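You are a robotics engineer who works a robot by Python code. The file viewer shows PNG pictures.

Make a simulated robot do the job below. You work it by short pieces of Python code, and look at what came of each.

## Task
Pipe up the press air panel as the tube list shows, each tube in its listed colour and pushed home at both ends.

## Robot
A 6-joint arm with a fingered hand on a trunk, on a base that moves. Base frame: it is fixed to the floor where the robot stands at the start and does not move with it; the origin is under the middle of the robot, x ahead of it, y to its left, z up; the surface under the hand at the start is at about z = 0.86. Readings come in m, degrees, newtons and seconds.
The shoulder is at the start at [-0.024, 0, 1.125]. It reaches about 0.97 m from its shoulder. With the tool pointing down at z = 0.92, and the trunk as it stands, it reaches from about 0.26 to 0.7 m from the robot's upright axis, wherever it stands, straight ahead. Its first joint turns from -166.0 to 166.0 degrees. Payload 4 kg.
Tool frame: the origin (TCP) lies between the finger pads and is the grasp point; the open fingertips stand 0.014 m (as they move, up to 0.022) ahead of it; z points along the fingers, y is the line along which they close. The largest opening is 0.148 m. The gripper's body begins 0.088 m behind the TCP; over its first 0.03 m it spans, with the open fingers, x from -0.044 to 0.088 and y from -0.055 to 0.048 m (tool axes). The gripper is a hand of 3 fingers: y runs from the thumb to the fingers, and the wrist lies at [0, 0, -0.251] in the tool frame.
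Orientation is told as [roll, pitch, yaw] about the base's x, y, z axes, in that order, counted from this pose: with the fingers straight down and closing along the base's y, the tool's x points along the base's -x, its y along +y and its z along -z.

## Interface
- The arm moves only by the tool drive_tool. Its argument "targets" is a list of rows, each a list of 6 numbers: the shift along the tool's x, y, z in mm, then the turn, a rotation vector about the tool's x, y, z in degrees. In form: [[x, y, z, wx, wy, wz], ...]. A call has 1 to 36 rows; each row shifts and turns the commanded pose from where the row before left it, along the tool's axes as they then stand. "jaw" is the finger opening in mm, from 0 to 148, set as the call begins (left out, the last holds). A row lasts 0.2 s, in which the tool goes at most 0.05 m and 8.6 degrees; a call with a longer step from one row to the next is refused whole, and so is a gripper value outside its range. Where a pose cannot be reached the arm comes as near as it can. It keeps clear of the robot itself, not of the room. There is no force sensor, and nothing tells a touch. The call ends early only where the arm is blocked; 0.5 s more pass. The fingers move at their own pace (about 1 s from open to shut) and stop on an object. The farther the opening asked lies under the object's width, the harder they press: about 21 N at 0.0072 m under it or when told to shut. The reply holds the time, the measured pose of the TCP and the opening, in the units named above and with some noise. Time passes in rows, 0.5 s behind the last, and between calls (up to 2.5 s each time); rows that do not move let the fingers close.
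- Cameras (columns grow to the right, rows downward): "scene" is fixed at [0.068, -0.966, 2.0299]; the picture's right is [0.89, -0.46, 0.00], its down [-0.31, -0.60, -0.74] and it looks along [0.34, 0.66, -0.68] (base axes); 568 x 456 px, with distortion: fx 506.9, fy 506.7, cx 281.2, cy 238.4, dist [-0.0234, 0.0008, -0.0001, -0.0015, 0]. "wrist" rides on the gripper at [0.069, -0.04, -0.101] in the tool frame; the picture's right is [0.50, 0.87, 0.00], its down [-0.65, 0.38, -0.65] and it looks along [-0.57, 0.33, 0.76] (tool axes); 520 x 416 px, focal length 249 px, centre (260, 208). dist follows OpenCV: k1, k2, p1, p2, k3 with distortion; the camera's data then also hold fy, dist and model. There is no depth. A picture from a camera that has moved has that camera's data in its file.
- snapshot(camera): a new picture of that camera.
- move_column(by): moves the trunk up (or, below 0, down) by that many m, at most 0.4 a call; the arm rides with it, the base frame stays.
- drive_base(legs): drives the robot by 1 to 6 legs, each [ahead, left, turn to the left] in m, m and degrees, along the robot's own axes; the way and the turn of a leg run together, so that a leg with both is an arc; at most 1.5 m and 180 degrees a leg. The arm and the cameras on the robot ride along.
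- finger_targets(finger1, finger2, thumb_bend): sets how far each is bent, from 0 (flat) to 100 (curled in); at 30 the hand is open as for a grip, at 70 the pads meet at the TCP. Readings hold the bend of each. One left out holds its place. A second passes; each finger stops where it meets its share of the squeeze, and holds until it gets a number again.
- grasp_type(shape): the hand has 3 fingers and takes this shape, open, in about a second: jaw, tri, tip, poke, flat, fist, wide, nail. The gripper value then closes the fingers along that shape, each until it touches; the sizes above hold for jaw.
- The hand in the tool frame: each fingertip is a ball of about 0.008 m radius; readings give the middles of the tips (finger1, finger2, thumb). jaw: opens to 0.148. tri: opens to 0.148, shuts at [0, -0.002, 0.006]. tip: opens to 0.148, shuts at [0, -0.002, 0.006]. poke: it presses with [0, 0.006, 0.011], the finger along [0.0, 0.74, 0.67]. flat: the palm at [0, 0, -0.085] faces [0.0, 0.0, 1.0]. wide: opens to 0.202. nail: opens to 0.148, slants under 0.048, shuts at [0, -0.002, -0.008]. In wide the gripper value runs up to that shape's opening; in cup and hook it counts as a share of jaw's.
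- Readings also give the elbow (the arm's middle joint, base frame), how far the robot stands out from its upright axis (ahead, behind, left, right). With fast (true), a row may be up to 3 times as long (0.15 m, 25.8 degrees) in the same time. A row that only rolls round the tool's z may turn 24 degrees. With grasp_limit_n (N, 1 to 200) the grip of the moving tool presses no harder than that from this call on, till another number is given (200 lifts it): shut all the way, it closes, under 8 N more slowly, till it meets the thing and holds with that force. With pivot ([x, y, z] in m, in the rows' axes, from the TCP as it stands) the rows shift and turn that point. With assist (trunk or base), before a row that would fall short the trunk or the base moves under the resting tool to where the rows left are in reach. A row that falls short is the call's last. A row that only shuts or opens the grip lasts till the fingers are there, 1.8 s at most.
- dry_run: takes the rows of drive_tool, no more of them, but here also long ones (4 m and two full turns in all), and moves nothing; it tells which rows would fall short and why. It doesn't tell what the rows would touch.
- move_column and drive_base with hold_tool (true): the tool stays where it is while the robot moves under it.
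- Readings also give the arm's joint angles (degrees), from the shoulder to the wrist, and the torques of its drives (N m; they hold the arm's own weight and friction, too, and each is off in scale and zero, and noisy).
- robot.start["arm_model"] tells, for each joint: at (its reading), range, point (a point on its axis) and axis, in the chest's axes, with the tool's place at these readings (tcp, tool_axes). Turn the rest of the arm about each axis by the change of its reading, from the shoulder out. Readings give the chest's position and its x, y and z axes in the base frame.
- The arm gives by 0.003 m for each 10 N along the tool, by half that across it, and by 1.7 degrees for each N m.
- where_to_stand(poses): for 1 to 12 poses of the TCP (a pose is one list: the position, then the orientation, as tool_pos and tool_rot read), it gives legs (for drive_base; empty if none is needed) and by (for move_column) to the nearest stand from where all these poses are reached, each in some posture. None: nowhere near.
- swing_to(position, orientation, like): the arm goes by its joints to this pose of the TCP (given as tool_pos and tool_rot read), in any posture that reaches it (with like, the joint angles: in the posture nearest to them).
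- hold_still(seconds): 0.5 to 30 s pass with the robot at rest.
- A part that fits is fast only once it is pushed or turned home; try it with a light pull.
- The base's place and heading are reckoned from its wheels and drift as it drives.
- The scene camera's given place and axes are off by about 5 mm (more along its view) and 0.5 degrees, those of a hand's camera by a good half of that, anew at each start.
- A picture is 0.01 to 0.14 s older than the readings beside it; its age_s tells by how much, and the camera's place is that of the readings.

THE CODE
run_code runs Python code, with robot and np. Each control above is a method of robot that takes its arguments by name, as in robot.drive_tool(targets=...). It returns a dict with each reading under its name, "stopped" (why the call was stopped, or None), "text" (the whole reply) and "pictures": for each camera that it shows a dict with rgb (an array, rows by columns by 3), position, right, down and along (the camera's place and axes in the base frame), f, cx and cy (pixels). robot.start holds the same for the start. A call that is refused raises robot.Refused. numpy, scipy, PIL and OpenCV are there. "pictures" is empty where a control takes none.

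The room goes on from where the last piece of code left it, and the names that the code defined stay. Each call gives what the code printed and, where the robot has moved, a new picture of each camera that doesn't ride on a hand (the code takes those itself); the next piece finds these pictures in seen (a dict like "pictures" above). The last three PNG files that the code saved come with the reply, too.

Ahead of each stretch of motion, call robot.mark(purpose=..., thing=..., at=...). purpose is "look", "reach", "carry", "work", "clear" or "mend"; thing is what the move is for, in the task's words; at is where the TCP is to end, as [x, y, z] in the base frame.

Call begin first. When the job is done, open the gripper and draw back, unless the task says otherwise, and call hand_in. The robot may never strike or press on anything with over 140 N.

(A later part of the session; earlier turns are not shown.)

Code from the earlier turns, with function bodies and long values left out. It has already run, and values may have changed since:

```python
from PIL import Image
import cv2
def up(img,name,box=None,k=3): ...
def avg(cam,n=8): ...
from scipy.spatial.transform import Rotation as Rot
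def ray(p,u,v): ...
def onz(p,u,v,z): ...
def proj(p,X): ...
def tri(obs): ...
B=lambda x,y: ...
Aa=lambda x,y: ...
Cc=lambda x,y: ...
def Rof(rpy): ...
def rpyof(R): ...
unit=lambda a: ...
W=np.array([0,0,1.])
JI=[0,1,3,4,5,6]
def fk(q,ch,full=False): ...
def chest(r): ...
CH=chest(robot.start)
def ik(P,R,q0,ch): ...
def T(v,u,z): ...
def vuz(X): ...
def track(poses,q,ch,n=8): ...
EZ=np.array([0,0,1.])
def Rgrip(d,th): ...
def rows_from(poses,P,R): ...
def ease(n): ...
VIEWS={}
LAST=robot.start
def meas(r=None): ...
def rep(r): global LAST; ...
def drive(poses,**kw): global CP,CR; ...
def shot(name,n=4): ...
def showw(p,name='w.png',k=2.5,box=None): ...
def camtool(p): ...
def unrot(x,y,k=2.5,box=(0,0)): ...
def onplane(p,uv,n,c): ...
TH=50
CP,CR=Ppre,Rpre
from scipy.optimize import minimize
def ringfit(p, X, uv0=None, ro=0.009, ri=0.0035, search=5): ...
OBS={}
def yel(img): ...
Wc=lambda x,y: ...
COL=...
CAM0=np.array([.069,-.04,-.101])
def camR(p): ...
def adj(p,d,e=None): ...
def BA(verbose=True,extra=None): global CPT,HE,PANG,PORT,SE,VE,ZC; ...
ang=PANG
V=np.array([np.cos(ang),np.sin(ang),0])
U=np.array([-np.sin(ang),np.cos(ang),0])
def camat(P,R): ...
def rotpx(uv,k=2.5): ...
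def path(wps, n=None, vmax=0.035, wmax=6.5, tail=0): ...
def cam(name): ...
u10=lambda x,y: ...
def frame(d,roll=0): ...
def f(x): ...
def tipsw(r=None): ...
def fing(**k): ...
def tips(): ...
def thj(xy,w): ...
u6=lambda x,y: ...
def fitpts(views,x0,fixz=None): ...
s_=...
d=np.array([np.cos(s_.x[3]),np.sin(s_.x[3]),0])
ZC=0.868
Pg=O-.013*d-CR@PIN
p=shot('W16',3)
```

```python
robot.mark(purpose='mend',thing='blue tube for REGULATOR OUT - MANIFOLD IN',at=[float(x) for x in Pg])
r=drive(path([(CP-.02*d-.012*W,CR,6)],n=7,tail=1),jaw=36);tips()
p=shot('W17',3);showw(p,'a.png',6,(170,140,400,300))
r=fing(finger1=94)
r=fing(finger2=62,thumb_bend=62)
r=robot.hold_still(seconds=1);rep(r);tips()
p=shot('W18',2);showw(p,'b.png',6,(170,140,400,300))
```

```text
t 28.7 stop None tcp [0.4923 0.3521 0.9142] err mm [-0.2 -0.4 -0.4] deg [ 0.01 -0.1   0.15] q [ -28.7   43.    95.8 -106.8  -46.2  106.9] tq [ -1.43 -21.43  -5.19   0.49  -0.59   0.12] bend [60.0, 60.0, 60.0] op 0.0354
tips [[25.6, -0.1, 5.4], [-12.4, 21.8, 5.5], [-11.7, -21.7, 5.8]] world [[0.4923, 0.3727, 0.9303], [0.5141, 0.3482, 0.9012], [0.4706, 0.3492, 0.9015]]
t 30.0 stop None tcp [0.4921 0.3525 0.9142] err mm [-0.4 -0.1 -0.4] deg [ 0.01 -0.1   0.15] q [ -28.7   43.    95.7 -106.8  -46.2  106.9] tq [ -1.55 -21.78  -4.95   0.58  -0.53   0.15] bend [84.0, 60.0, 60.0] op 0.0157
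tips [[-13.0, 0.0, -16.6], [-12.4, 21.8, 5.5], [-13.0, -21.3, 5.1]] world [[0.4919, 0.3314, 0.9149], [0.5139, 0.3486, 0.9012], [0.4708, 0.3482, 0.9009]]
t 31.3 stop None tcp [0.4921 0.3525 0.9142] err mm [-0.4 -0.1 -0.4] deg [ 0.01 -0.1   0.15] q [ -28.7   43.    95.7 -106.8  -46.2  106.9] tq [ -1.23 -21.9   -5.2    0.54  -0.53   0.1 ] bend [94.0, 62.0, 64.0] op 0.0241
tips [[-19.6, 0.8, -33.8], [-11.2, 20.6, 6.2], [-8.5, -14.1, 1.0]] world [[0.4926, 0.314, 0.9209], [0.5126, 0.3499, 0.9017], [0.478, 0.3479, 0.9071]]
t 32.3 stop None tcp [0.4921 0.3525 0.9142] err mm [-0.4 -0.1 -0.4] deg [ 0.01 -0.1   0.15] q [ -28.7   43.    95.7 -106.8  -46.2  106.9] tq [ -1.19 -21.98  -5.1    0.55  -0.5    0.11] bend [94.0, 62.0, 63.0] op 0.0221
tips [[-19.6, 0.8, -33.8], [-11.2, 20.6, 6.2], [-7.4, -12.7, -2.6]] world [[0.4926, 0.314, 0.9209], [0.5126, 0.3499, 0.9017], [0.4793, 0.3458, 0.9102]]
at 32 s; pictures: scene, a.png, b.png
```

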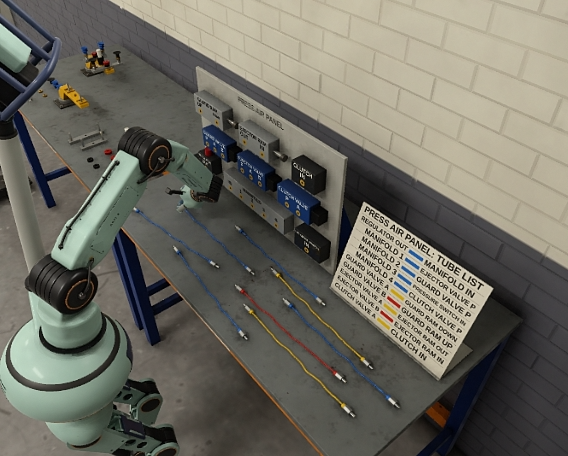

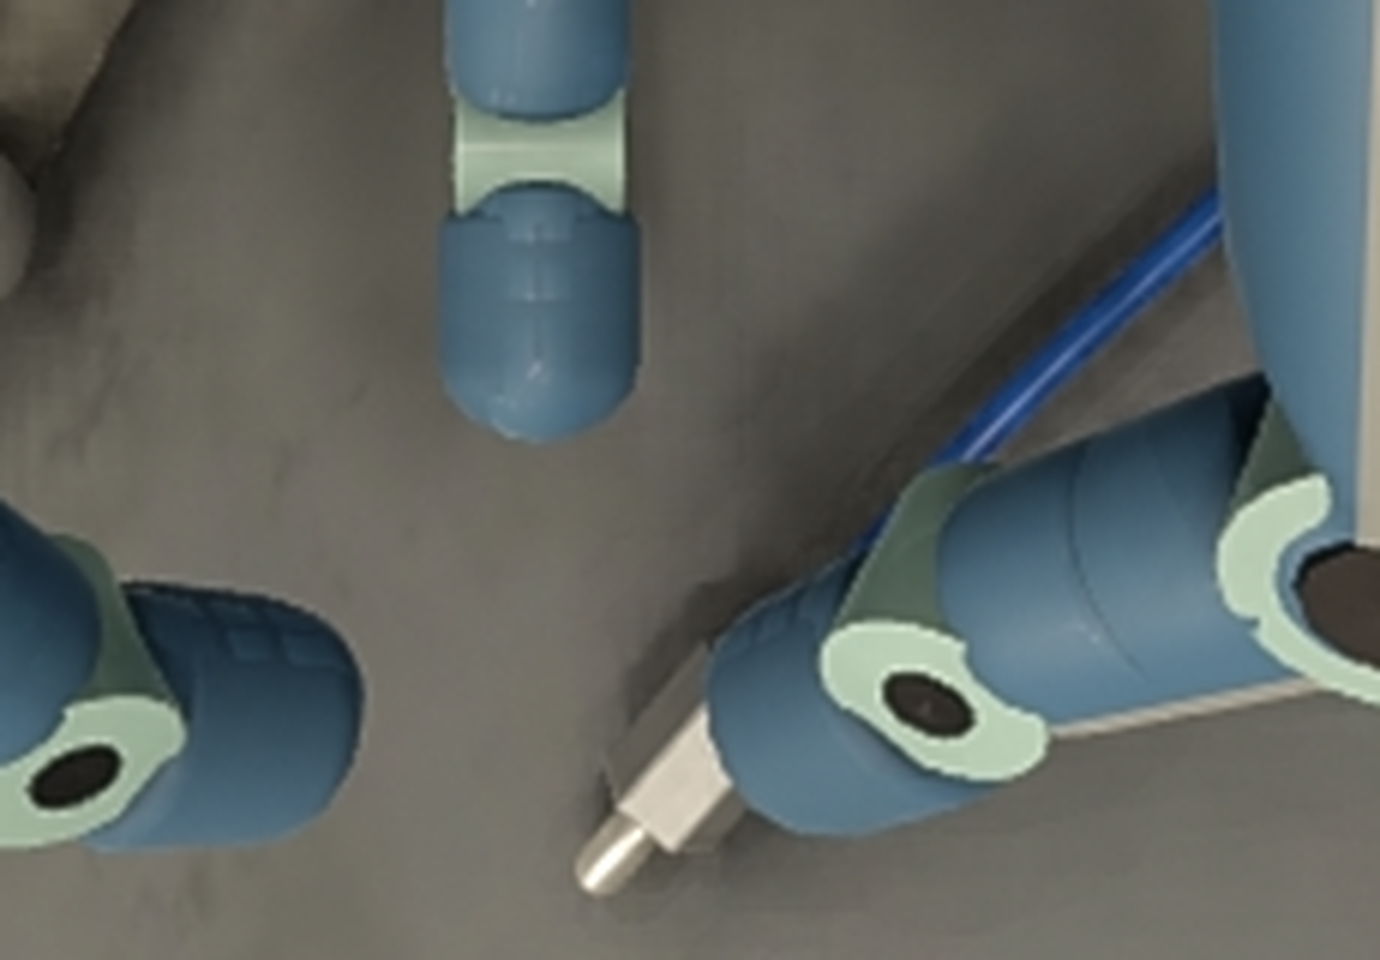

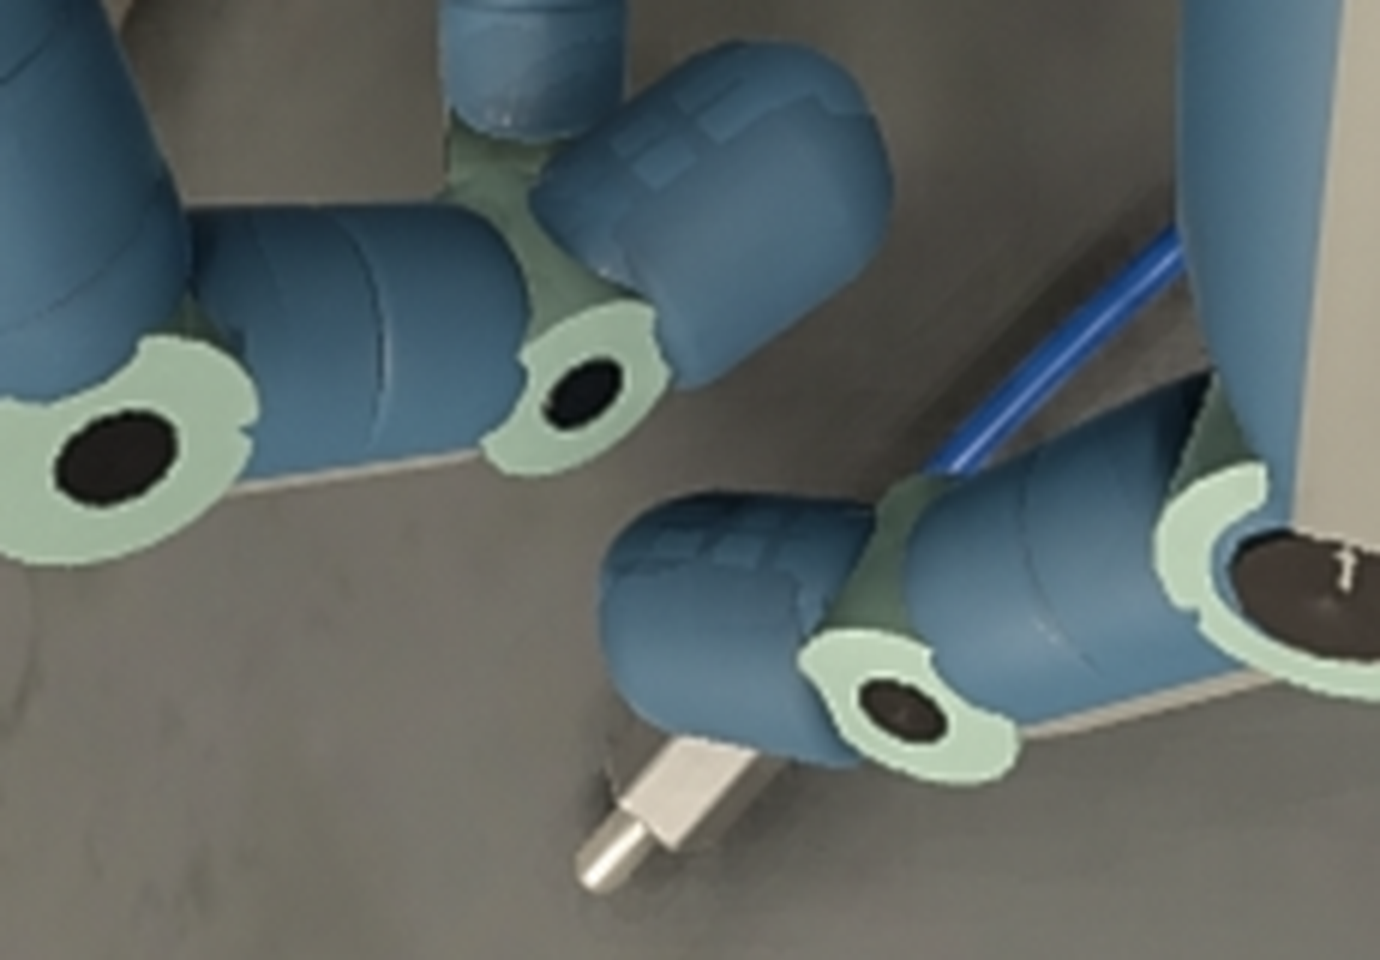

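```python
def rz():
    t=np.array(LAST['fingertips']);D=np.array([[.866,.5],[-.866,.5],[0,-1]]);print('r,t,z',[(round(1000*t[i,:2]@D[i],1),round(1000*(D[i,0]*t[i,1]-D[i,1]*t[i,0]),1),round(1000*t[i,2],1)) for i in range(3)].__repr__().replace('np.float64',''))
r=drive([(CP,CR)],jaw=31);rz()
r=robot.finger_targets(thumb_bend=94);rep(r);rz()
r=robot.hold_still(seconds=1);rep(r);rz()
r=robot.finger_targets(finger1=65,finger2=65);rep(r);rz()
p=shot('W19',2);showw(p,'b.png',6,(150,140,380,300))
```

```text
t 34.8 stop None tcp [0.4921 0.3525 0.9142] err mm [-0.4 -0.1 -0.4] deg [ 0.01 -0.1   0.15] q [ -28.7   43.    95.7 -106.8  -46.2  106.9] tq [ -1.08 -21.8   -5.28   0.53  -0.5    0.17] bend [64.0, 64.0, 61.0] op 0.0319
r,t,z [((20.5), (-0.3), (4.5)), ((21.4), (-0.0), (4.9)), ((25.1), (0.0), (4.8))]
t 36.1 stop None tcp [0.4921 0.3525 0.9142] err mm [-0.4 -0.1 -0.4] deg [ 0.01 -0.1   0.15] q [ -28.7   43.    95.7 -106.8  -46.2  106.9] tq [ -1.52 -21.59  -5.22   0.5   -0.51   0.1 ] bend [62.0, 62.0, 98.0] op 0.0236
r,t,z [((24.0), (0.7), (4.2)), ((23.5), (-0.7), (6.0)), ((-23.0), (0.2), (-25.2))]
t 37.1 stop None tcp [0.4921 0.3525 0.9142] err mm [-0.4 -0.1 -0.4] deg [ 0.01 -0.1   0.15] q [ -28.7   43.    95.7 -106.8  -46.2  106.9] tq [ -1.48 -21.78  -5.12   0.55  -0.52   0.12] bend [62.0, 62.0, 95.0] op 0.0295
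r,t,z [((24.0), (0.7), (4.2)), ((23.5), (-0.7), (6.0)), ((-25.1), (0.2), (-32.3))]
t 38.0 stop None tcp [0.4921 0.3525 0.9142] err mm [-0.4 -0.1 -0.4] deg [ 0.01 -0.1   0.15] q [ -28.7   43.    95.7 -106.8  -46.2  106.9] tq [ -1.46 -21.82  -5.32   0.52  -0.53   0.1 ] bend [65.0, 65.0, 96.0] op 0.0244
r,t,z [((17.4), (0.5), (5.2)), ((17.0), (-0.9), (5.6)), ((-24.9), (-0.1), (-28.1))]
at 38 s; pictures: scene, b.png
```

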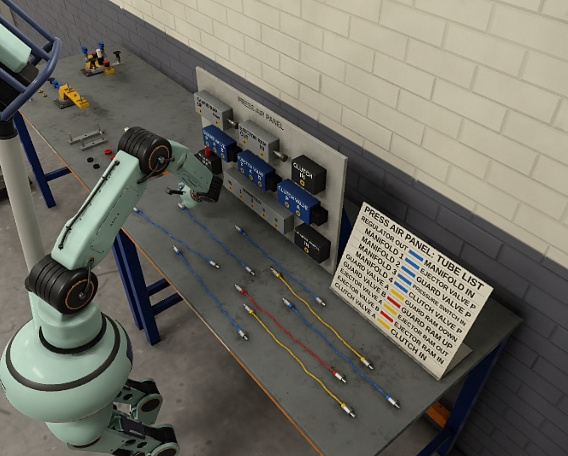

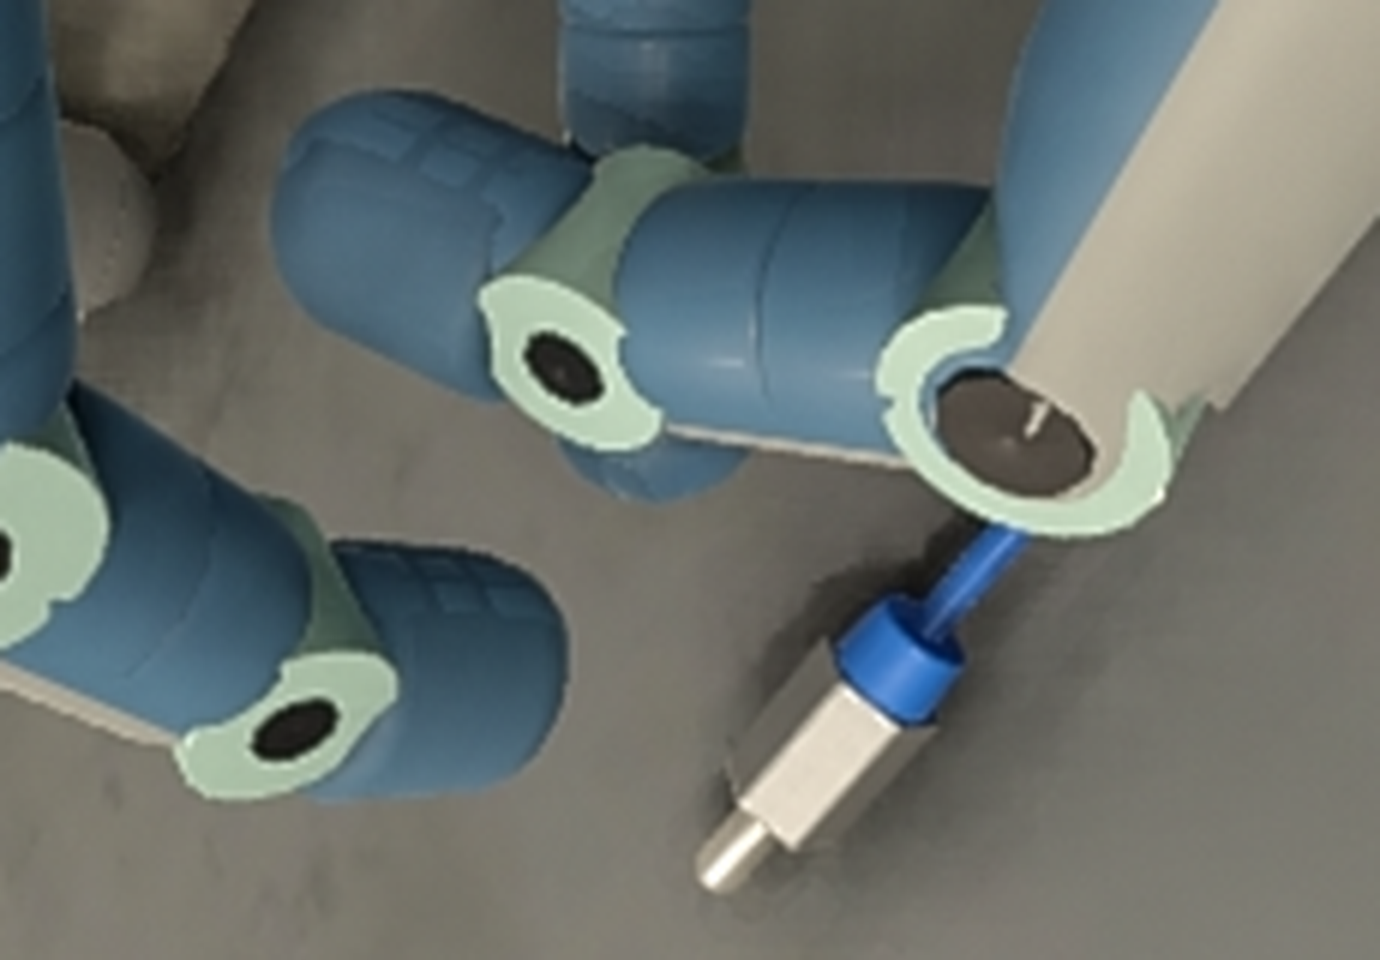

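```python
E1=np.array([0,-1.,0]);E2=np.array([1.,0,0]);GT=np.stack([E1,E2,EZ],1)
PIN=-.0085*E1+.0055*EZ
def ikq(P,R,q): return ik(P,R,q,CH)[0]
def simq(poses,q=None,show=True):
    q=np.array(LAST['joint angles'] if q is None else q);Q=[]
    for P,R in poses:
        q,e=ik(P,R,q,CH);Q.append(q)
        if show: print(np.round(q[JI]),vuz(P),'wrist',vuz(P-.251*R[:,2]),'' if e<1e-3 else 'FAIL')
    return np.array(Q)
def pregrasp(O,d,up_=.035,back=.045,side=.008):
    R=Rgrip(d,TH);return O-.014*d-R@PIN+up_*W-back*d+side*(R@E2),R
dR=unit(-U-.0*V);OR=CPT['b2R']+.0235*dR;OR[2]=ZC
for up_,back,side in((.035,.045,.008),(.03,.035,.006),(.035,.04,0)):
    Pn,Rn=pregrasp(OR,dR,up_,back,side);print([np.round(rotpx(proj(camat(Pn,Rn),OR+k*dR)[0])) for k in(-.027,-.02,0,.014)])
Pn,Rn=pregrasp(OR,dR)
qe=ikq(Pn,Rn,[-38,58,0,80,-56,82,-30]);print(qe)
qn=np.array(LAST['joint angles'])
qm=np.array([-32,14,0,124,-88,14,45.]);Pm,Rm=fk(qm,CH);Rm=Rot.from_matrix(Rm).as_matrix()
for s in np.linspace(0,1,9): q=qn+(qm-qn)*s;p,r=fk(q,CH);print(np.round(q[JI]),vuz(p),vuz(p+r@CAM0))
CPs,CRs=CP,CR;CP,CR=Pm,Rm;pl=path([(Pn+.02*W-.01*dR,Rn),(Pn,Rn,1)]);CP,CR=CPs,CRs
simq(pl,qm);
```

```text
[array([621., 639.]), array([634., 655.]), array([672., 700.]), array([697., 729.])]
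[array([607., 620.]), array([622., 637.]), array([662., 685.]), array([688., 715.])]
[array([595., 649.]), array([610., 666.]), array([650., 711.]), array([676., 741.])]
[-33.3778  43.8897   0.      94.927  -53.5437  70.929  -32.7955]
[ -29.   43.   96. -107.  -46.  107.] [0.4927 0.3517 0.9154] [0.423  0.3003 1.0106]
[ -29.   39.   99. -104.  -39.   99.] [0.5062 0.3374 0.9233] [0.4221 0.2937 1.0104]
[ -30.   36.  103. -102.  -31.   91.] [0.5171 0.3187 0.9321] [0.4211 0.2832 1.0102]
[ -30.   32.  106. -100.  -24.   84.] [0.5246 0.296  0.9418] [0.4195 0.2685 1.0107]
[-30.  28. 110. -97. -16.  76.] [0.5285 0.2696 0.9523] [0.4164 0.2496 1.0122]
[-31.  25. 113. -95.  -9.  68.] [0.5282 0.2399 0.9635] [0.4111 0.2269 1.0152]
[-31.  21. 117. -93.  -1.  60.] [0.5236 0.2076 0.9755] [0.403  0.2006 1.02  ]
[-32.  18. 120. -90.   6.  53.] [0.5142 0.1731 0.988 ] [0.3916 0.1715 1.0269]
[-32.  14. 124. -88.  14.  45.] [0.5002 0.1371 1.0012] [0.3764 0.1404 1.0362]
[-32.  14. 123. -77.  15.  32.] [0.4993 0.1324 0.9985] wrist [0.3587 0.1361 1.2063] 
[-32.  15. 121. -66.  18.  20.] [0.4983 0.1265 0.995 ] wrist [0.3664 0.1393 1.2082] 
[-32.  16. 119. -58.  22.   9.] [0.497  0.1194 0.9909] wrist [0.3756 0.1435 1.2092] 
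[-32.  18. 117. -53.  26.   1.] [0.4956 0.1114 0.9862] wrist [0.3861 0.1488 1.2089] 
[-33.  19. 114. -49.  31.  -6.] [0.494  0.1027 0.9811] wrist [0.3974 0.1551 1.2067] 
[-33.  21. 112. -47.  37. -11.] [0.4924 0.0934 0.9756] wrist [0.4093 0.1622 1.2023] 
[-33.  24. 109. -46.  42. -16.] [0.4907 0.0837 0.97  ] wrist [0.4213 0.1699 1.1953] 
[-34.  26. 107. -46.  47. -19.] [0.4889 0.0738 0.9642] wrist [0.433  0.1779 1.1857] 
[-34.  29. 104. -46.  53. -23.] [0.4872 0.064  0.9585] wrist [0.4439 0.1857 1.1737] 
[-34.  32. 102. -47.  58. -26.] [0.4854 0.0543 0.9528] wrist [0.4538 0.193  1.1596] 
[-34.  34.  99. -48.  62. -28.] [0.4838 0.045  0.9474] wrist [0.4623 0.1995 1.1441] 
[-34.  37.  98. -50.  66. -30.] [0.4822 0.0363 0.9423] wrist [0.4693 0.2049 1.1277] 
[-34.  40.  96. -51.  70. -32.] [0.4808 0.0283 0.9375] wrist [0.4749 0.2092 1.1114] 
[-34.  42.  95. -52.  71. -33.] [0.4799 0.0212 0.9304] wrist [0.4779 0.2095 1.0964] 
[-34.  43.  95. -53.  72. -33.] [0.4794 0.0152 0.9224] wrist [0.4794 0.2075 1.0838] 
[-33.  44.  95. -54.  71. -33.] [0.4794 0.0105 0.913 ] wrist [0.4794 0.2028 1.0744]
at 38 s; pictures: none, as the robot has not moved
```

```python
def tips(): 
    print('tips',np.round(np.array(LAST['fingertips'])@GT*1000,1).tolist(),'world',np.round(vuz(tipsw()),4).tolist())
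robot.mark(purpose='reach',thing='blue tube for REGULATOR OUT - MANIFOLD IN',at=[float(x) for x in OR-.014*dR+.012*W])
r=fing(finger1=62,finger2=62)
r=robot.swing_to(position=[float(x) for x in Pm],orientation=[float(x) for x in rpyof(Rm)],like=[float(x) for x in qm]);CP,CR=Pm,Rm;rep(r)
assert r['joint angles'][5]>5
Pn,Rn=pregrasp(OR,dR,.035,.05,.010)
r=drive(path([(Pn+.02*W-.01*dR,Rn),(Pn,Rn,1)],tail=1));tips()
p=shot('W20',3);showw(p,'a.png',6,(150,170,380,330));showw(p)
```

```text
t 38.9 stop None tcp [0.4921 0.3525 0.9142] err mm [-0.4 -0.1 -0.4] deg [ 0.01 -0.1   0.15] q [ -28.7   43.    95.7 -106.8  -46.2  106.9] tq [ -1.26 -22.1   -4.97   0.53  -0.51   0.08] bend [62.0, 62.0, 95.0] op 0.0267
tips [[-11.1, 19.5, 6.5], [-10.6, -18.6, 6.3], [-24.9, -0.1, -28.1]] world [[0.492, 0.3719, 0.9272], [0.5105, 0.3503, 0.9019], [0.5135, 0.3388, 0.9418]]
t 40.8 stop None tcp [0.5    0.1375 1.001 ] err mm [-0.2  0.4 -0.2] deg [ 0.23 -0.18 -0.03] q [-32.   13.8 124.1 -88.4  13.9  45.6] tq [ -1.24 -14.1   -5.86  -0.48   0.25   0.33] bend [62.0, 62.0, 96.0] op 0.0267
t 44.5 stop None tcp [0.4771 0.0162 0.9128] err mm [-0.3  0.7 -0.2] deg [ 0.1  -0.2   0.04] q [-34.   43.8  95.1 -53.2  71.1 -32.5] tq [ -1.47 -21.47  -4.59  -0.36   0.7    0.05] bend [62.0, 62.0, 95.0] op 0.0268
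tips [[-11.1, 19.5, 6.5], [-10.6, -18.6, 6.3], [-24.9, -0.1, -28.1]] world [[0.4577, 0.0184, 0.9001], [0.4957, 0.0182, 0.9007], [0.4772, 0.0537, 0.9119]]
at 44 s; pictures: scene, a.png, w.png
```

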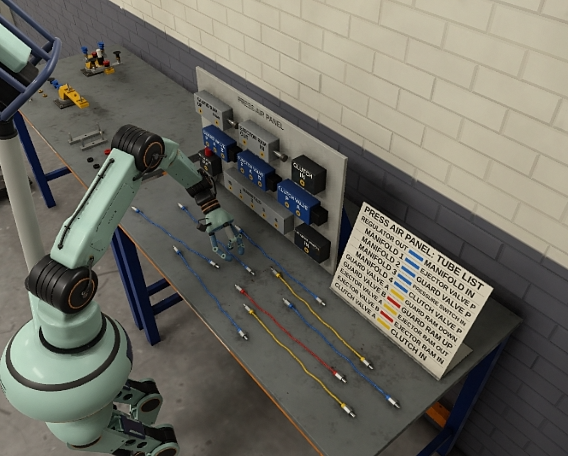

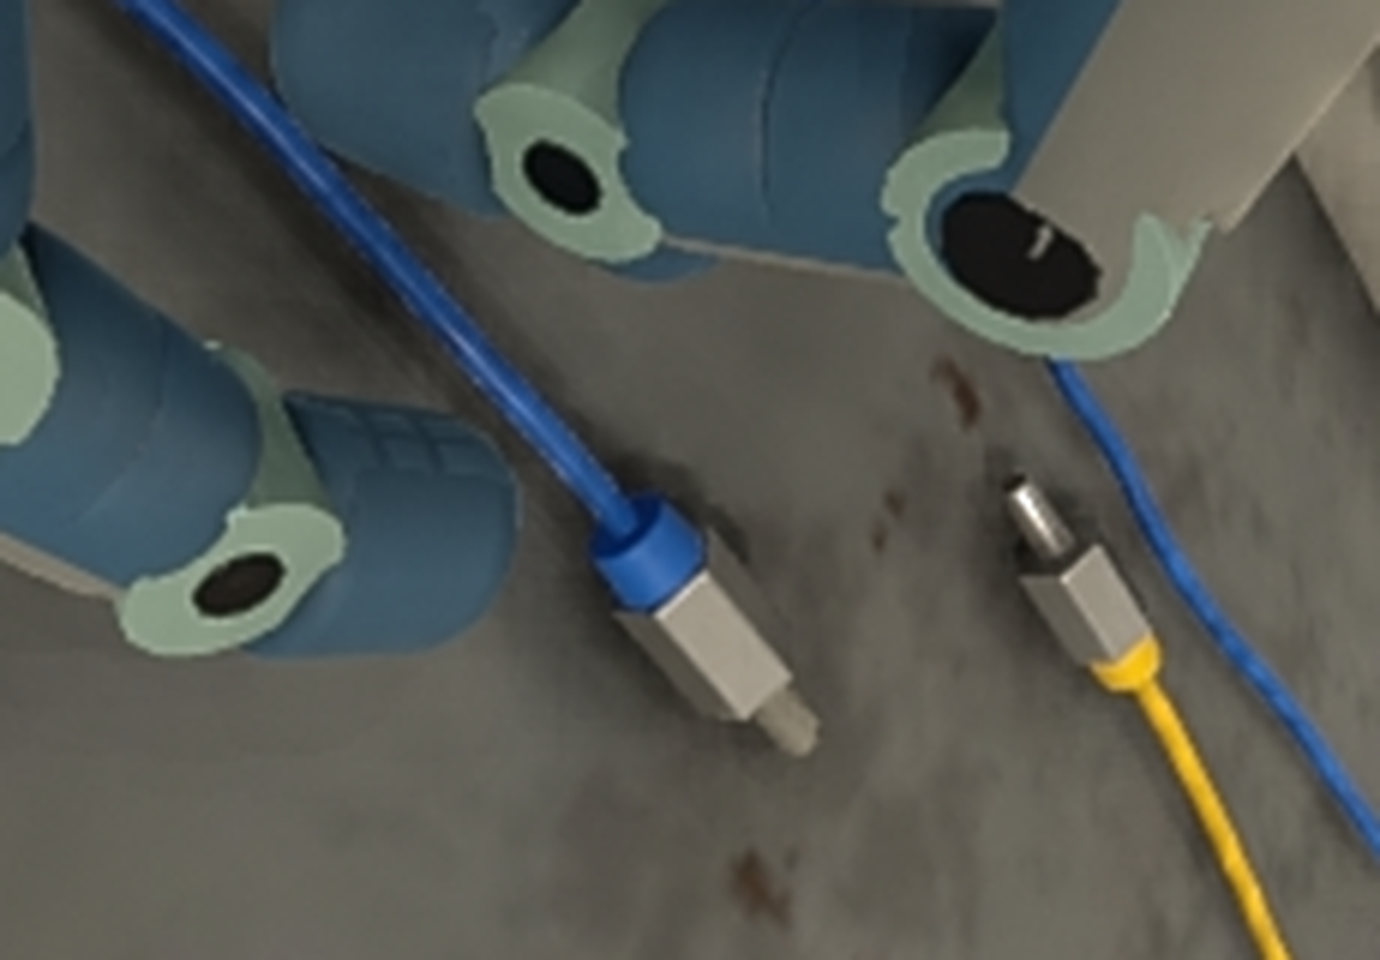

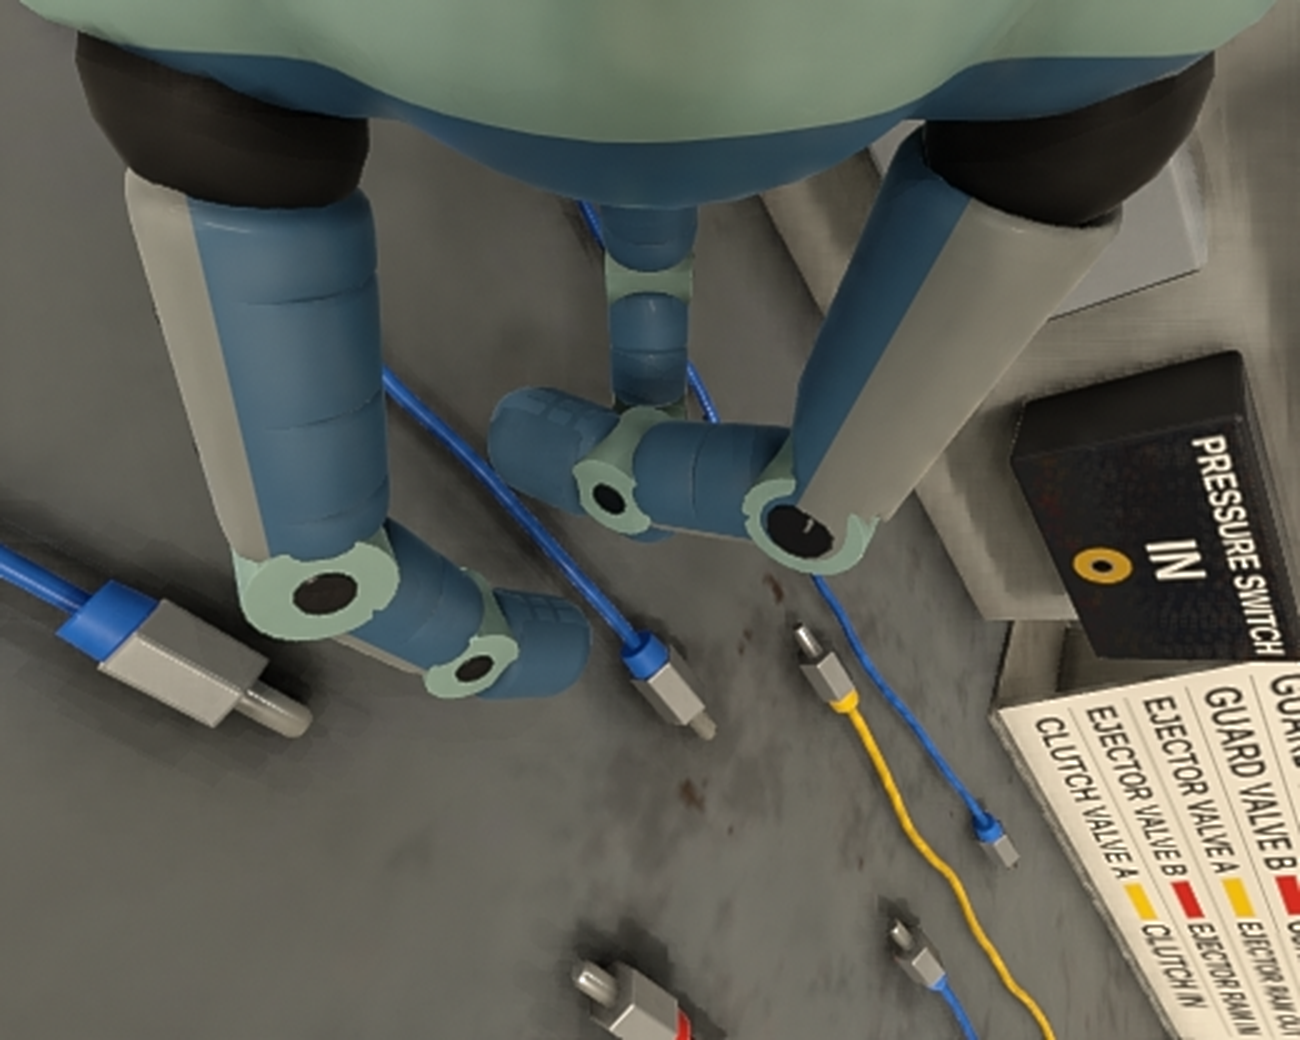

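```python
DIM=dict(R=.0078,L=.020,rs=.0028,Ls=.0138,rc=.006,Lc=.007)
def inside(X,D,m=.0002):
    a=X[...,0];r=np.hypot(X[...,1],X[...,2]);h=np.max([X[...,1]*np.cos(t)+X[...,2]*np.sin(t) for t in np.radians(np.arange(6)*60)],0)
    return ((a<-m)&(a>-D['L']+m)&(h<D['R']*.866-m))|((a>-m)&(a<D['Ls']-m)&(r<D['rs']-m))|((a<-D['L']+m)&(a>-D['L']-D['Lc']+m)&(r<D['rc']-m))
def edges(c,D,keep=None):
    # c: camera position in the plug frame (flats left and right); returns points, tangents, weights
    P=[];Tn=[];Wt=[]
    def line(a,b,n,w):
        for s in (np.arange(n)+.5)/n:P.append(a+(b-a)*s);Tn.append(unit(b-a));Wt.append(w)
    hv=[np.array([0,np.cos(t),np.sin(t)])*D['R'] for t in np.radians(30+60*np.arange(7))];ex=np.array([1.,0,0])
    for i in range(6):
        line(hv[i],hv[i]-ex*D['L'],10,1);line(hv[i],hv[i+1],5,1);line(hv[i]-ex*D['L'],hv[i+1]-ex*D['L'],5,1)
    ph=np.arctan2(c[2],c[1]);rho=np.hypot(c[1],c[2])
    for r,a0,a1,n,w in((D['rs'],0,D['Ls']-.0012,9,1.5),(D['rc'],-D['L'],-D['L']-D['Lc'],5,1)):
        for sg in(-1,1):
            t=ph+sg*np.arccos(min(1,r/rho));o=np.array([0,np.cos(t),np.sin(t)])*r;line(o+ex*a0,o+ex*a1,n,w)
    for r,a,n,w in((D['rs']-.0007,D['Ls'],14,1.5),(D['rc'],-D['L'],24,1),(D['rc'],-D['L']-D['Lc'],24,1)):
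        for t in np.arange(n)*2*np.pi/n:P.append(np.array([a,r*np.cos(t),r*np.sin(t)]));Tn.append(np.array([0,-np.sin(t),np.cos(t)]));Wt.append(w)
    P,Tn,Wt=np.array(P),np.array(Tn),np.array(Wt)
    if keep is None:
        dv=c-P;dv/=np.linalg.norm(dv,axis=1)[:,None];S=P[:,None]+dv[:,None]*np.arange(.0005,.03,.0005)[None,:,None];keep=~inside(S,D).any(1)
    return P[keep],Tn[keep],Wt[keep],keep
def prep(p):
    if '_big' not in p: p['_big']=cv2.resize(np.sqrt(np.asarray(p['rgb'],np.float32)+10)*16,None,fx=3,fy=3,interpolation=cv2.INTER_CUBIC)
    return p['_big']
def samp(big,uv): 
    m=(uv*3+1).astype(np.float32);return cv2.remap(big,m[None,:,0],m[None,:,1],cv2.INTER_LINEAR,borderMode=cv2.BORDER_REPLICATE)[0]
def escore(c,big,O,F,E,dl=.7,mask=None):
    P,Tn,Wt=E[:3];X=O+P@F.T;a=proj(c,X);t=proj(c,X+.0005*Tn@F.T)-a;t/=np.linalg.norm(t,axis=1)[:,None]+1e-9;n=np.stack([-t[:,1],t[:,0]],1)
    g=np.linalg.norm(samp(big,a+dl*n)-samp(big,a-dl*n),axis=1);w=Wt if mask is None else Wt*mask
    return (w*np.sqrt(g+3)).sum()/w.sum()
def nm(f,x0,st,it=400):
    x0=np.array(x0,float);st=np.array(st,float)
    s=minimize(lambda y:-f(x0+y*st),np.zeros(len(x0)),method='Nelder-Mead',options=dict(initial_simplex=np.r_[np.zeros((1,len(x0))),np.eye(len(x0))],xatol=.01,fatol=1e-4,maxfev=it));return x0+s.x*st,-s.fun
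def overlay(c,O,F,name='a.png',half=45,k=10,extra=(),D=None):
    P=edges((c['position']-O)@F,D or DIM)[0];uv=proj(c,O+P@F.T);m=rotpx(proj(c,O-.005*F[:,0])[0],1);x0,y0=int(m[0]-half),int(m[1]-half)
    im=np.array(Image.fromarray(c['rgb'][::-1,::-1].astype(np.uint8)).crop((x0,y0,x0+2*half,y0+2*half)).resize((2*half*k,)*2,Image.LANCZOS))
    for q in (rotpx(uv,1)-[x0,y0])*k: cv2.circle(im,(int(q[0]),int(q[1])),2,(255,0,255),-1)
    for X in extra:
        q=(rotpx(proj(c,X)[0],1)-[x0,y0])*k;cv2.drawMarker(im,(int(q[0]),int(q[1])),(0,255,0),cv2.MARKER_CROSS,14,1)
    Image.fromarray(im).save(name);return x0,y0
def fit_table(c,O0,d0,rng=.008,arng=16,z=None):
    big=prep(c);z=z or ZC;y0=np.arctan2(d0[1],d0[0]);O0=np.r_[O0[:2],z]
    def pose(x): 
        F=frame([np.cos(x[2]),np.sin(x[2]),0],x[3]);return np.r_[x[:2],z]+.012*F[:,0],F
    x=np.r_[(O0-.012*unit(d0))[:2],y0,0];O,F=pose(x);E=edges((c['position']-O)@F,DIM)
    g=sorted(((escore(c,big,*pose(x+[a,b,np.radians(t),0]),E,1.4),a,b,t) for a in np.arange(-rng,rng+1e-6,.0013) for b in np.arange(-rng,rng+1e-6,.0013) for t in np.arange(-arng,arng+1,4)),reverse=True)[:6]
    best=[]
    for _,a,b,t in g:
        y=x+[a,b,np.radians(t),0];O,F=pose(y);E=edges((c['position']-O)@F,DIM)
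        y,s=nm(lambda y:escore(c,big,*pose(y),E)-2*y[3]**2,y,[.0005,.0005,.03,.08]);best.append((s,y))
    s,y=max(best,key=lambda t:t[0]);O,F=pose(y);print('plug',vuz(O),'dir',round(np.degrees(y[2]-ang),1),'roll',round(np.degrees(y[3]),1),'score',round(s,2));return O,F
c=cam('W20');O,F=fit_table(c,OR,dR);overlay(c,O,F)
O1,F1=fit_table(c,onz(c,*unrot(240,692),ZC),-unit(U-.15*V));overlay(c,O1,F1,'b.png',65,7)
O9,F9=fit_table(cam('W9'),s_.x[:3],U);overlay(cam('W9'),O9,F9,'c.png')
```

```text
plug [ 0.4881 -0.0456  0.868 ] dir -90.2 roll 0.1 score 6.88
plug [0.4182 0.049  0.868 ] dir -80.4 roll 0.6 score 7.91
plug [0.4932 0.3847 0.868 ] dir 89.6 roll 2.8 score 7.34
at 44 s; pictures: a.png, b.png, c.png
```

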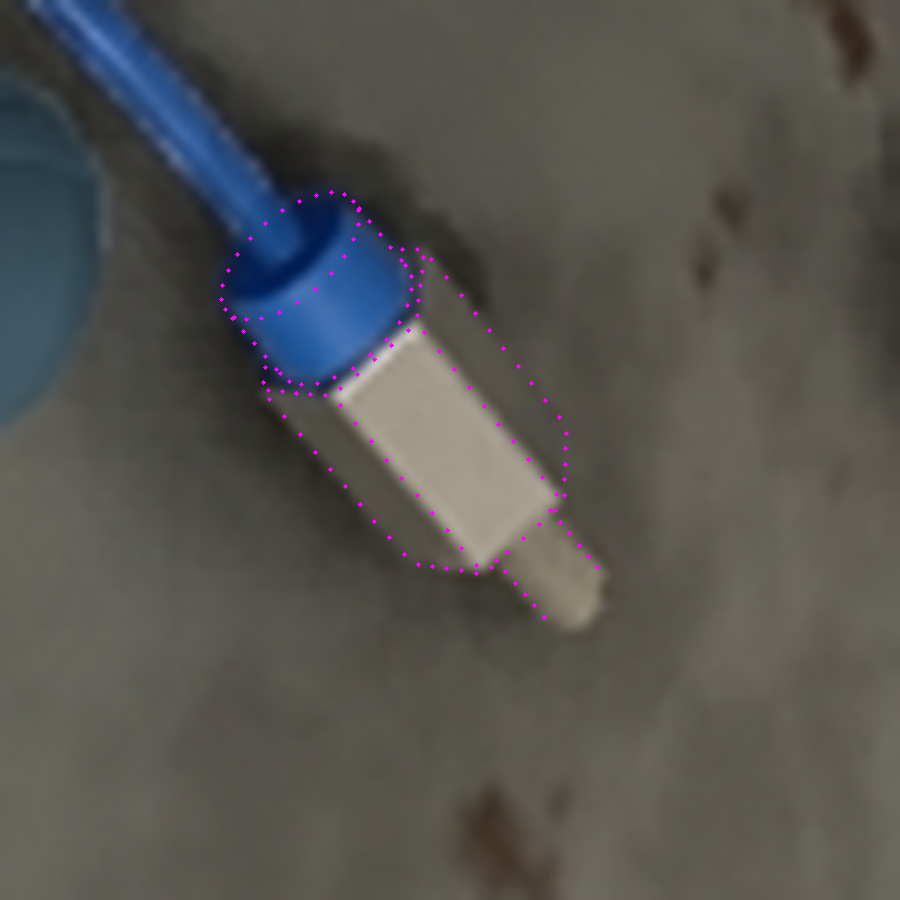

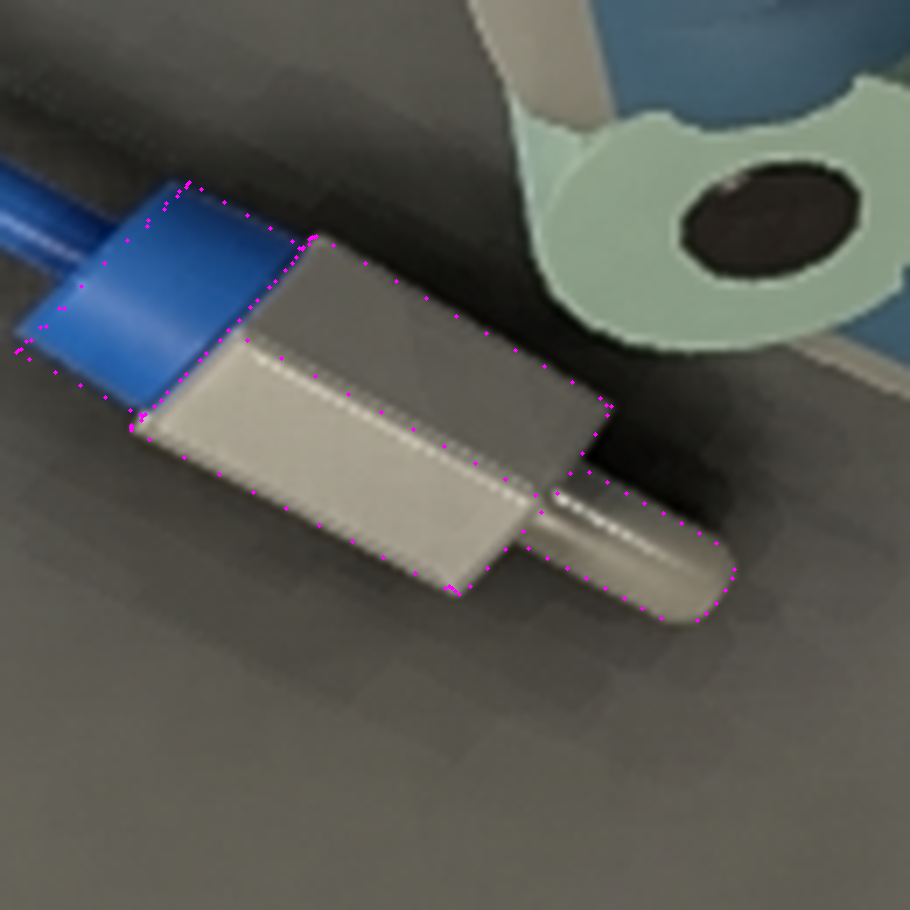

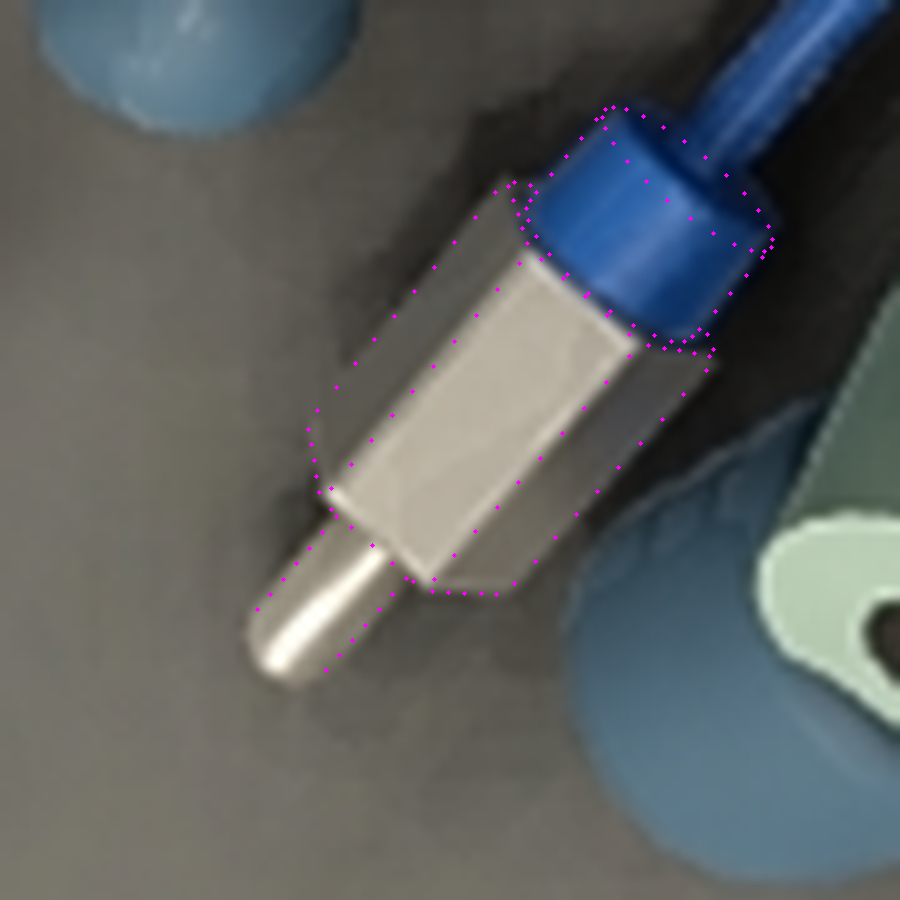

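```python
def inside(X,D,m=.0002):
    a=X[...,0];r=np.hypot(X[...,1],X[...,2]);h=np.max([X[...,1]*np.cos(t)+X[...,2]*np.sin(t) for t in np.radians(np.arange(6)*60)],0)
    return ((a<-m)&(a>-D['L']+m)&(h<D['R']*.866-m))|((a>-m)&(a<D['Ls']-m)&(r<D['rs']-m-np.clip(a-D['Ls']+.0012,0,1)*.7))|((a<-D['L']+m)&(a>-D['L']-D['Lc']+m)&(r<D['rc']-m))
OBS['W20','PS']=ringfit(VIEWS['W20'],PORT['PS'],unrot(1102,567),search=1)[0];print(OBS['W20','PS'],proj(c,PORT['PS']))
COL['b2L']['W3']=proj(cam('W3'),fit_table(cam('W3'),s_.x[:3],U)[0]-.024*F9[:,0])[0];COL['b2L']['W9']=proj(cam('W9'),O9-.024*F9[:,0])[0]
COL['b1R']['W20']=proj(c,O1-.024*F1[:,0])[0]
Oy,Fy=fit_table(c,CPT['y1L']+.024*U,U);COL['y1L']['W20']=proj(c,Oy-.024*Fy[:,0])[0]
def extra(he,po,zc): return [(zc-.8678)/.0008]
BA(extra=extra)
sets=[(cam('W20'),*fit_table(cam('W20'),O,F[:,0],.003,4)),(cam('W20'),*fit_table(cam('W20'),O1,F1[:,0],.003,4)),(cam('W9'),*fit_table(cam('W9'),O9,F9[:,0],.003,4)),(cam('W20'),*fit_table(cam('W20'),Oy,Fy[:,0],.003,4))]
ks=list(DIM)
for it in range(2):
    keeps=[edges((c_['position']-O_)@F_,DIM)[3] for c_,O_,F_ in sets]
    def fd(x):
        D=dict(zip(ks,x));return np.mean([escore(c_,prep(c_),O_,F_,edges((c_['position']-O_)@F_,D,k_)) for (c_,O_,F_),k_ in zip(sets,keeps)])
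    x,sc=nm(fd,[DIM[k] for k in ks],[.0003]*6,200);DIM=dict(zip(ks,x));print(DIM,sc)
    sets=[(c_,*fit_table(c_,O_,F_[:,0],.0014,4)) for c_,O_,F_ in sets]
overlay(*sets[0]);overlay(*sets[1],'b.png',65,7)
```

```text
[ 78.4729 189.1492] [[ 77.2408 190.349 ]]
plug [0.4942 0.385  0.868 ] dir 89.7 roll 2.4 score 6.78
plug [ 0.5449 -0.0866  0.868 ] dir 87.7 roll 0.8 score 7.86
S GP [0.4103 0.9887]
S GA [-0.0953 -0.7045]
S GB [-0.2392 -0.6277]
W1 y1L [ 1.4448 -0.394 ]
W0 b4L [-1.1784  0.4335]
cost 26.786419268169666 HE [-0.0001  0.0035  0.0002 -0.008   0.0021  0.0006] [0.0013 0.0013 0.0014 0.0028 0.0028 0.0028] 
SE [ 0.0018  0.0038 -0.0079 -0.0032  0.0016  0.0001] zc 0.8685113417876759 0.0009065799291859492 ang 12.077129781522068 0.21067957652455938 c 0.6384156805417106 0.001516090087232216 [0.9411 1.0612 1.1817] [0.001  0.0009 0.001 ]
W0 [-0.0002 -0.0001  0.0002 -0.0001 -0.0001 -0.0007]
W1 [ 0.0002  0.0004 -0.0003  0.0011 -0.0003  0.0008]
W2 [ 0.0003 -0.0005 -0.0002 -0.0005  0.0001 -0.0008]
W3 [-0.0004 -0.0001 -0.0002 -0.0001  0.0004  0.0002]
W4 [ 0.0001 -0.0001 -0.     -0.     -0.     -0.0001]
W5 [-0.0001  0.0001 -0.0001 -0.0001  0.0001  0.0002]
W9 [ 0.0002 -0.      0.0001  0.     -0.0002 -0.0001]
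W20 [-0.0001  0.0003 -0.0001 -0.      0.0006  0.0015]
plug [ 0.4885 -0.0454  0.8685] dir -90.2 roll -0.0 score 6.88
plug [0.4185 0.0488 0.8685] dir -80.6 roll 2.3 score 7.96
plug [0.4925 0.3839 0.8685] dir 89.3 roll 2.6 score 7.29
plug [ 0.5453 -0.0864  0.8685] dir 87.7 roll 0.7 score 7.88
{'R': np.float64(0.007878198643873579), 'L': np.float64(0.01993605597457249), 'rs': np.float64(0.0029484629749197294), 'Ls': np.float64(0.01359769443713606), 'rc': np.float64(0.005705760088587624), 'Lc': np.float64(0.007935678762434398)} 7.79486684212454
plug [ 0.4884 -0.0452  0.8685] dir -90.3 roll -0.4 score 7.17
plug [0.4186 0.0488 0.8685] dir -80.7 roll 3.0 score 8.68
plug [0.4925 0.3838 0.8685] dir 89.3 roll 2.8 score 7.61
plug [ 0.5453 -0.0862  0.8685] dir 87.7 roll 1.1 score 7.85
{'R': np.float64(0.007945592651687532), 'L': np.float64(0.01992791397716904), 'rs': np.float64(0.0029451653725495706), 'Ls': np.float64(0.013581640061571884), 'rc': np.float64(0.00571269021296792), 'Lc': np.float64(0.007904263404665308)} 7.841932830667122
plug [ 0.4884 -0.0452  0.8685] dir -90.2 roll -0.2 score 7.17
plug [0.4186 0.0488 0.8685] dir -80.6 roll 3.0 score 8.74
plug [0.4925 0.3838 0.8685] dir 89.4 roll 2.7 score 7.62
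plug [ 0.5452 -0.0862  0.8685] dir 87.7 roll 1.4 score 7.86
at 44 s; pictures: a.png, b.png
```

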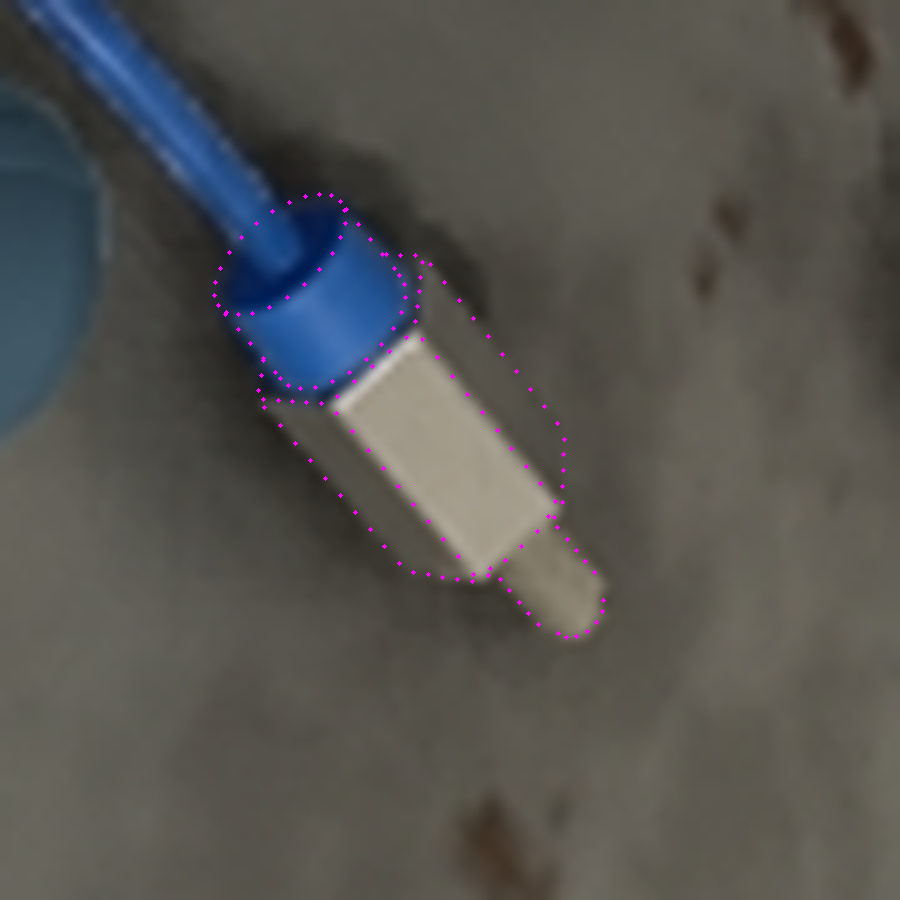

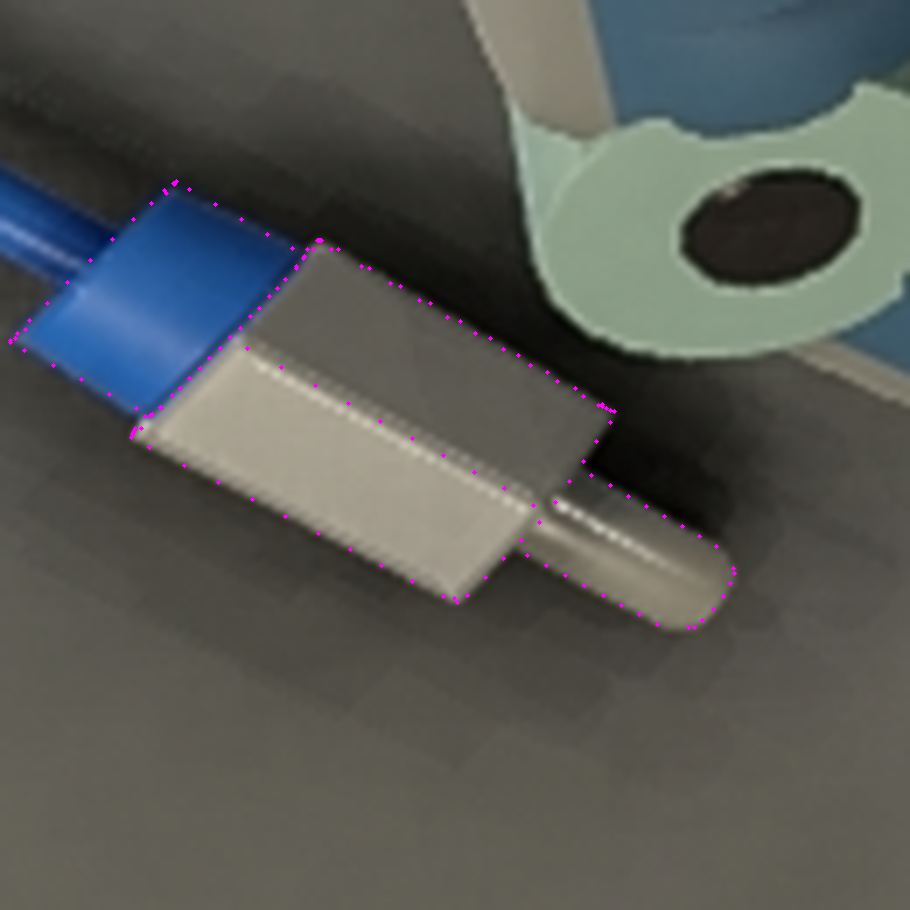

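```python
DIM=dict(R=.00805,L=.0201,rs=.003,Ls=.0138,rc=.0058,Lc=.008)
def extra(he,po,zc): return [(zc-.8672)/.0005]
BA(False,extra);print(HE,ZC,np.degrees(PANG))
ang=PANG;V=np.array([np.cos(ang),np.sin(ang),0]);U=np.array([-np.sin(ang),np.cos(ang),0])
O,F=fit_table(cam('W20'),O,F[:,0],.003,4)
def godown(O,d,ax=.0145,zt=.8686,R=None):
    R=Rgrip(d,TH) if R is None else R;t=np.array(LAST['fingertips']);mid=(t[0]+t[1])/2
    Pg=O-ax*d-R@PIN;Pg[2]=zt-(R@mid)[2];err=meas()[0]-CP
    r=drive(path([(Pg-err*.5+.014*W-.002*d,R,1.5),(Pg-err*.5,R,2)],tail=0));tips()
    m=tipsw()[:2].mean(0)-O;l=np.cross(W,d);print('pinch vs plug: along %.1f left %.1f up %.1f'%(1000*m@d,1000*m@l,1000*m[2]));return Pg
Pg=godown(O,F[:,0])
```

```text
[-0.0002  0.0035  0.0007 -0.008   0.0022  0.0005] 0.8676335929738719 12.09305188844751
plug [ 0.4891 -0.045   0.8676] dir -90.1 roll -0.3 score 7.09
t 46.0 stop None tcp [ 0.4887 -0.0317  0.8811] err mm [-0.6  0.4 -0. ] deg [ 0.2  -0.1   0.21] q [-28.6  46.6  95.3 -57.6  66.4 -31.9] tq [ -0.94 -21.5   -4.02  -0.39   0.71   0.11] bend [62.0, 62.0, 95.0] op 0.0268
tips [[-11.1, 19.5, 6.5], [-10.6, -18.6, 6.3], [-24.9, -0.1, -28.1]] world [[0.4692, -0.0295, 0.8684], [0.5073, -0.0296, 0.869], [0.4887, 0.0058, 0.8802]]
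pinch vs plug: along -15.4 left -0.9 up 1.0
at 46 s; pictures: scene
```

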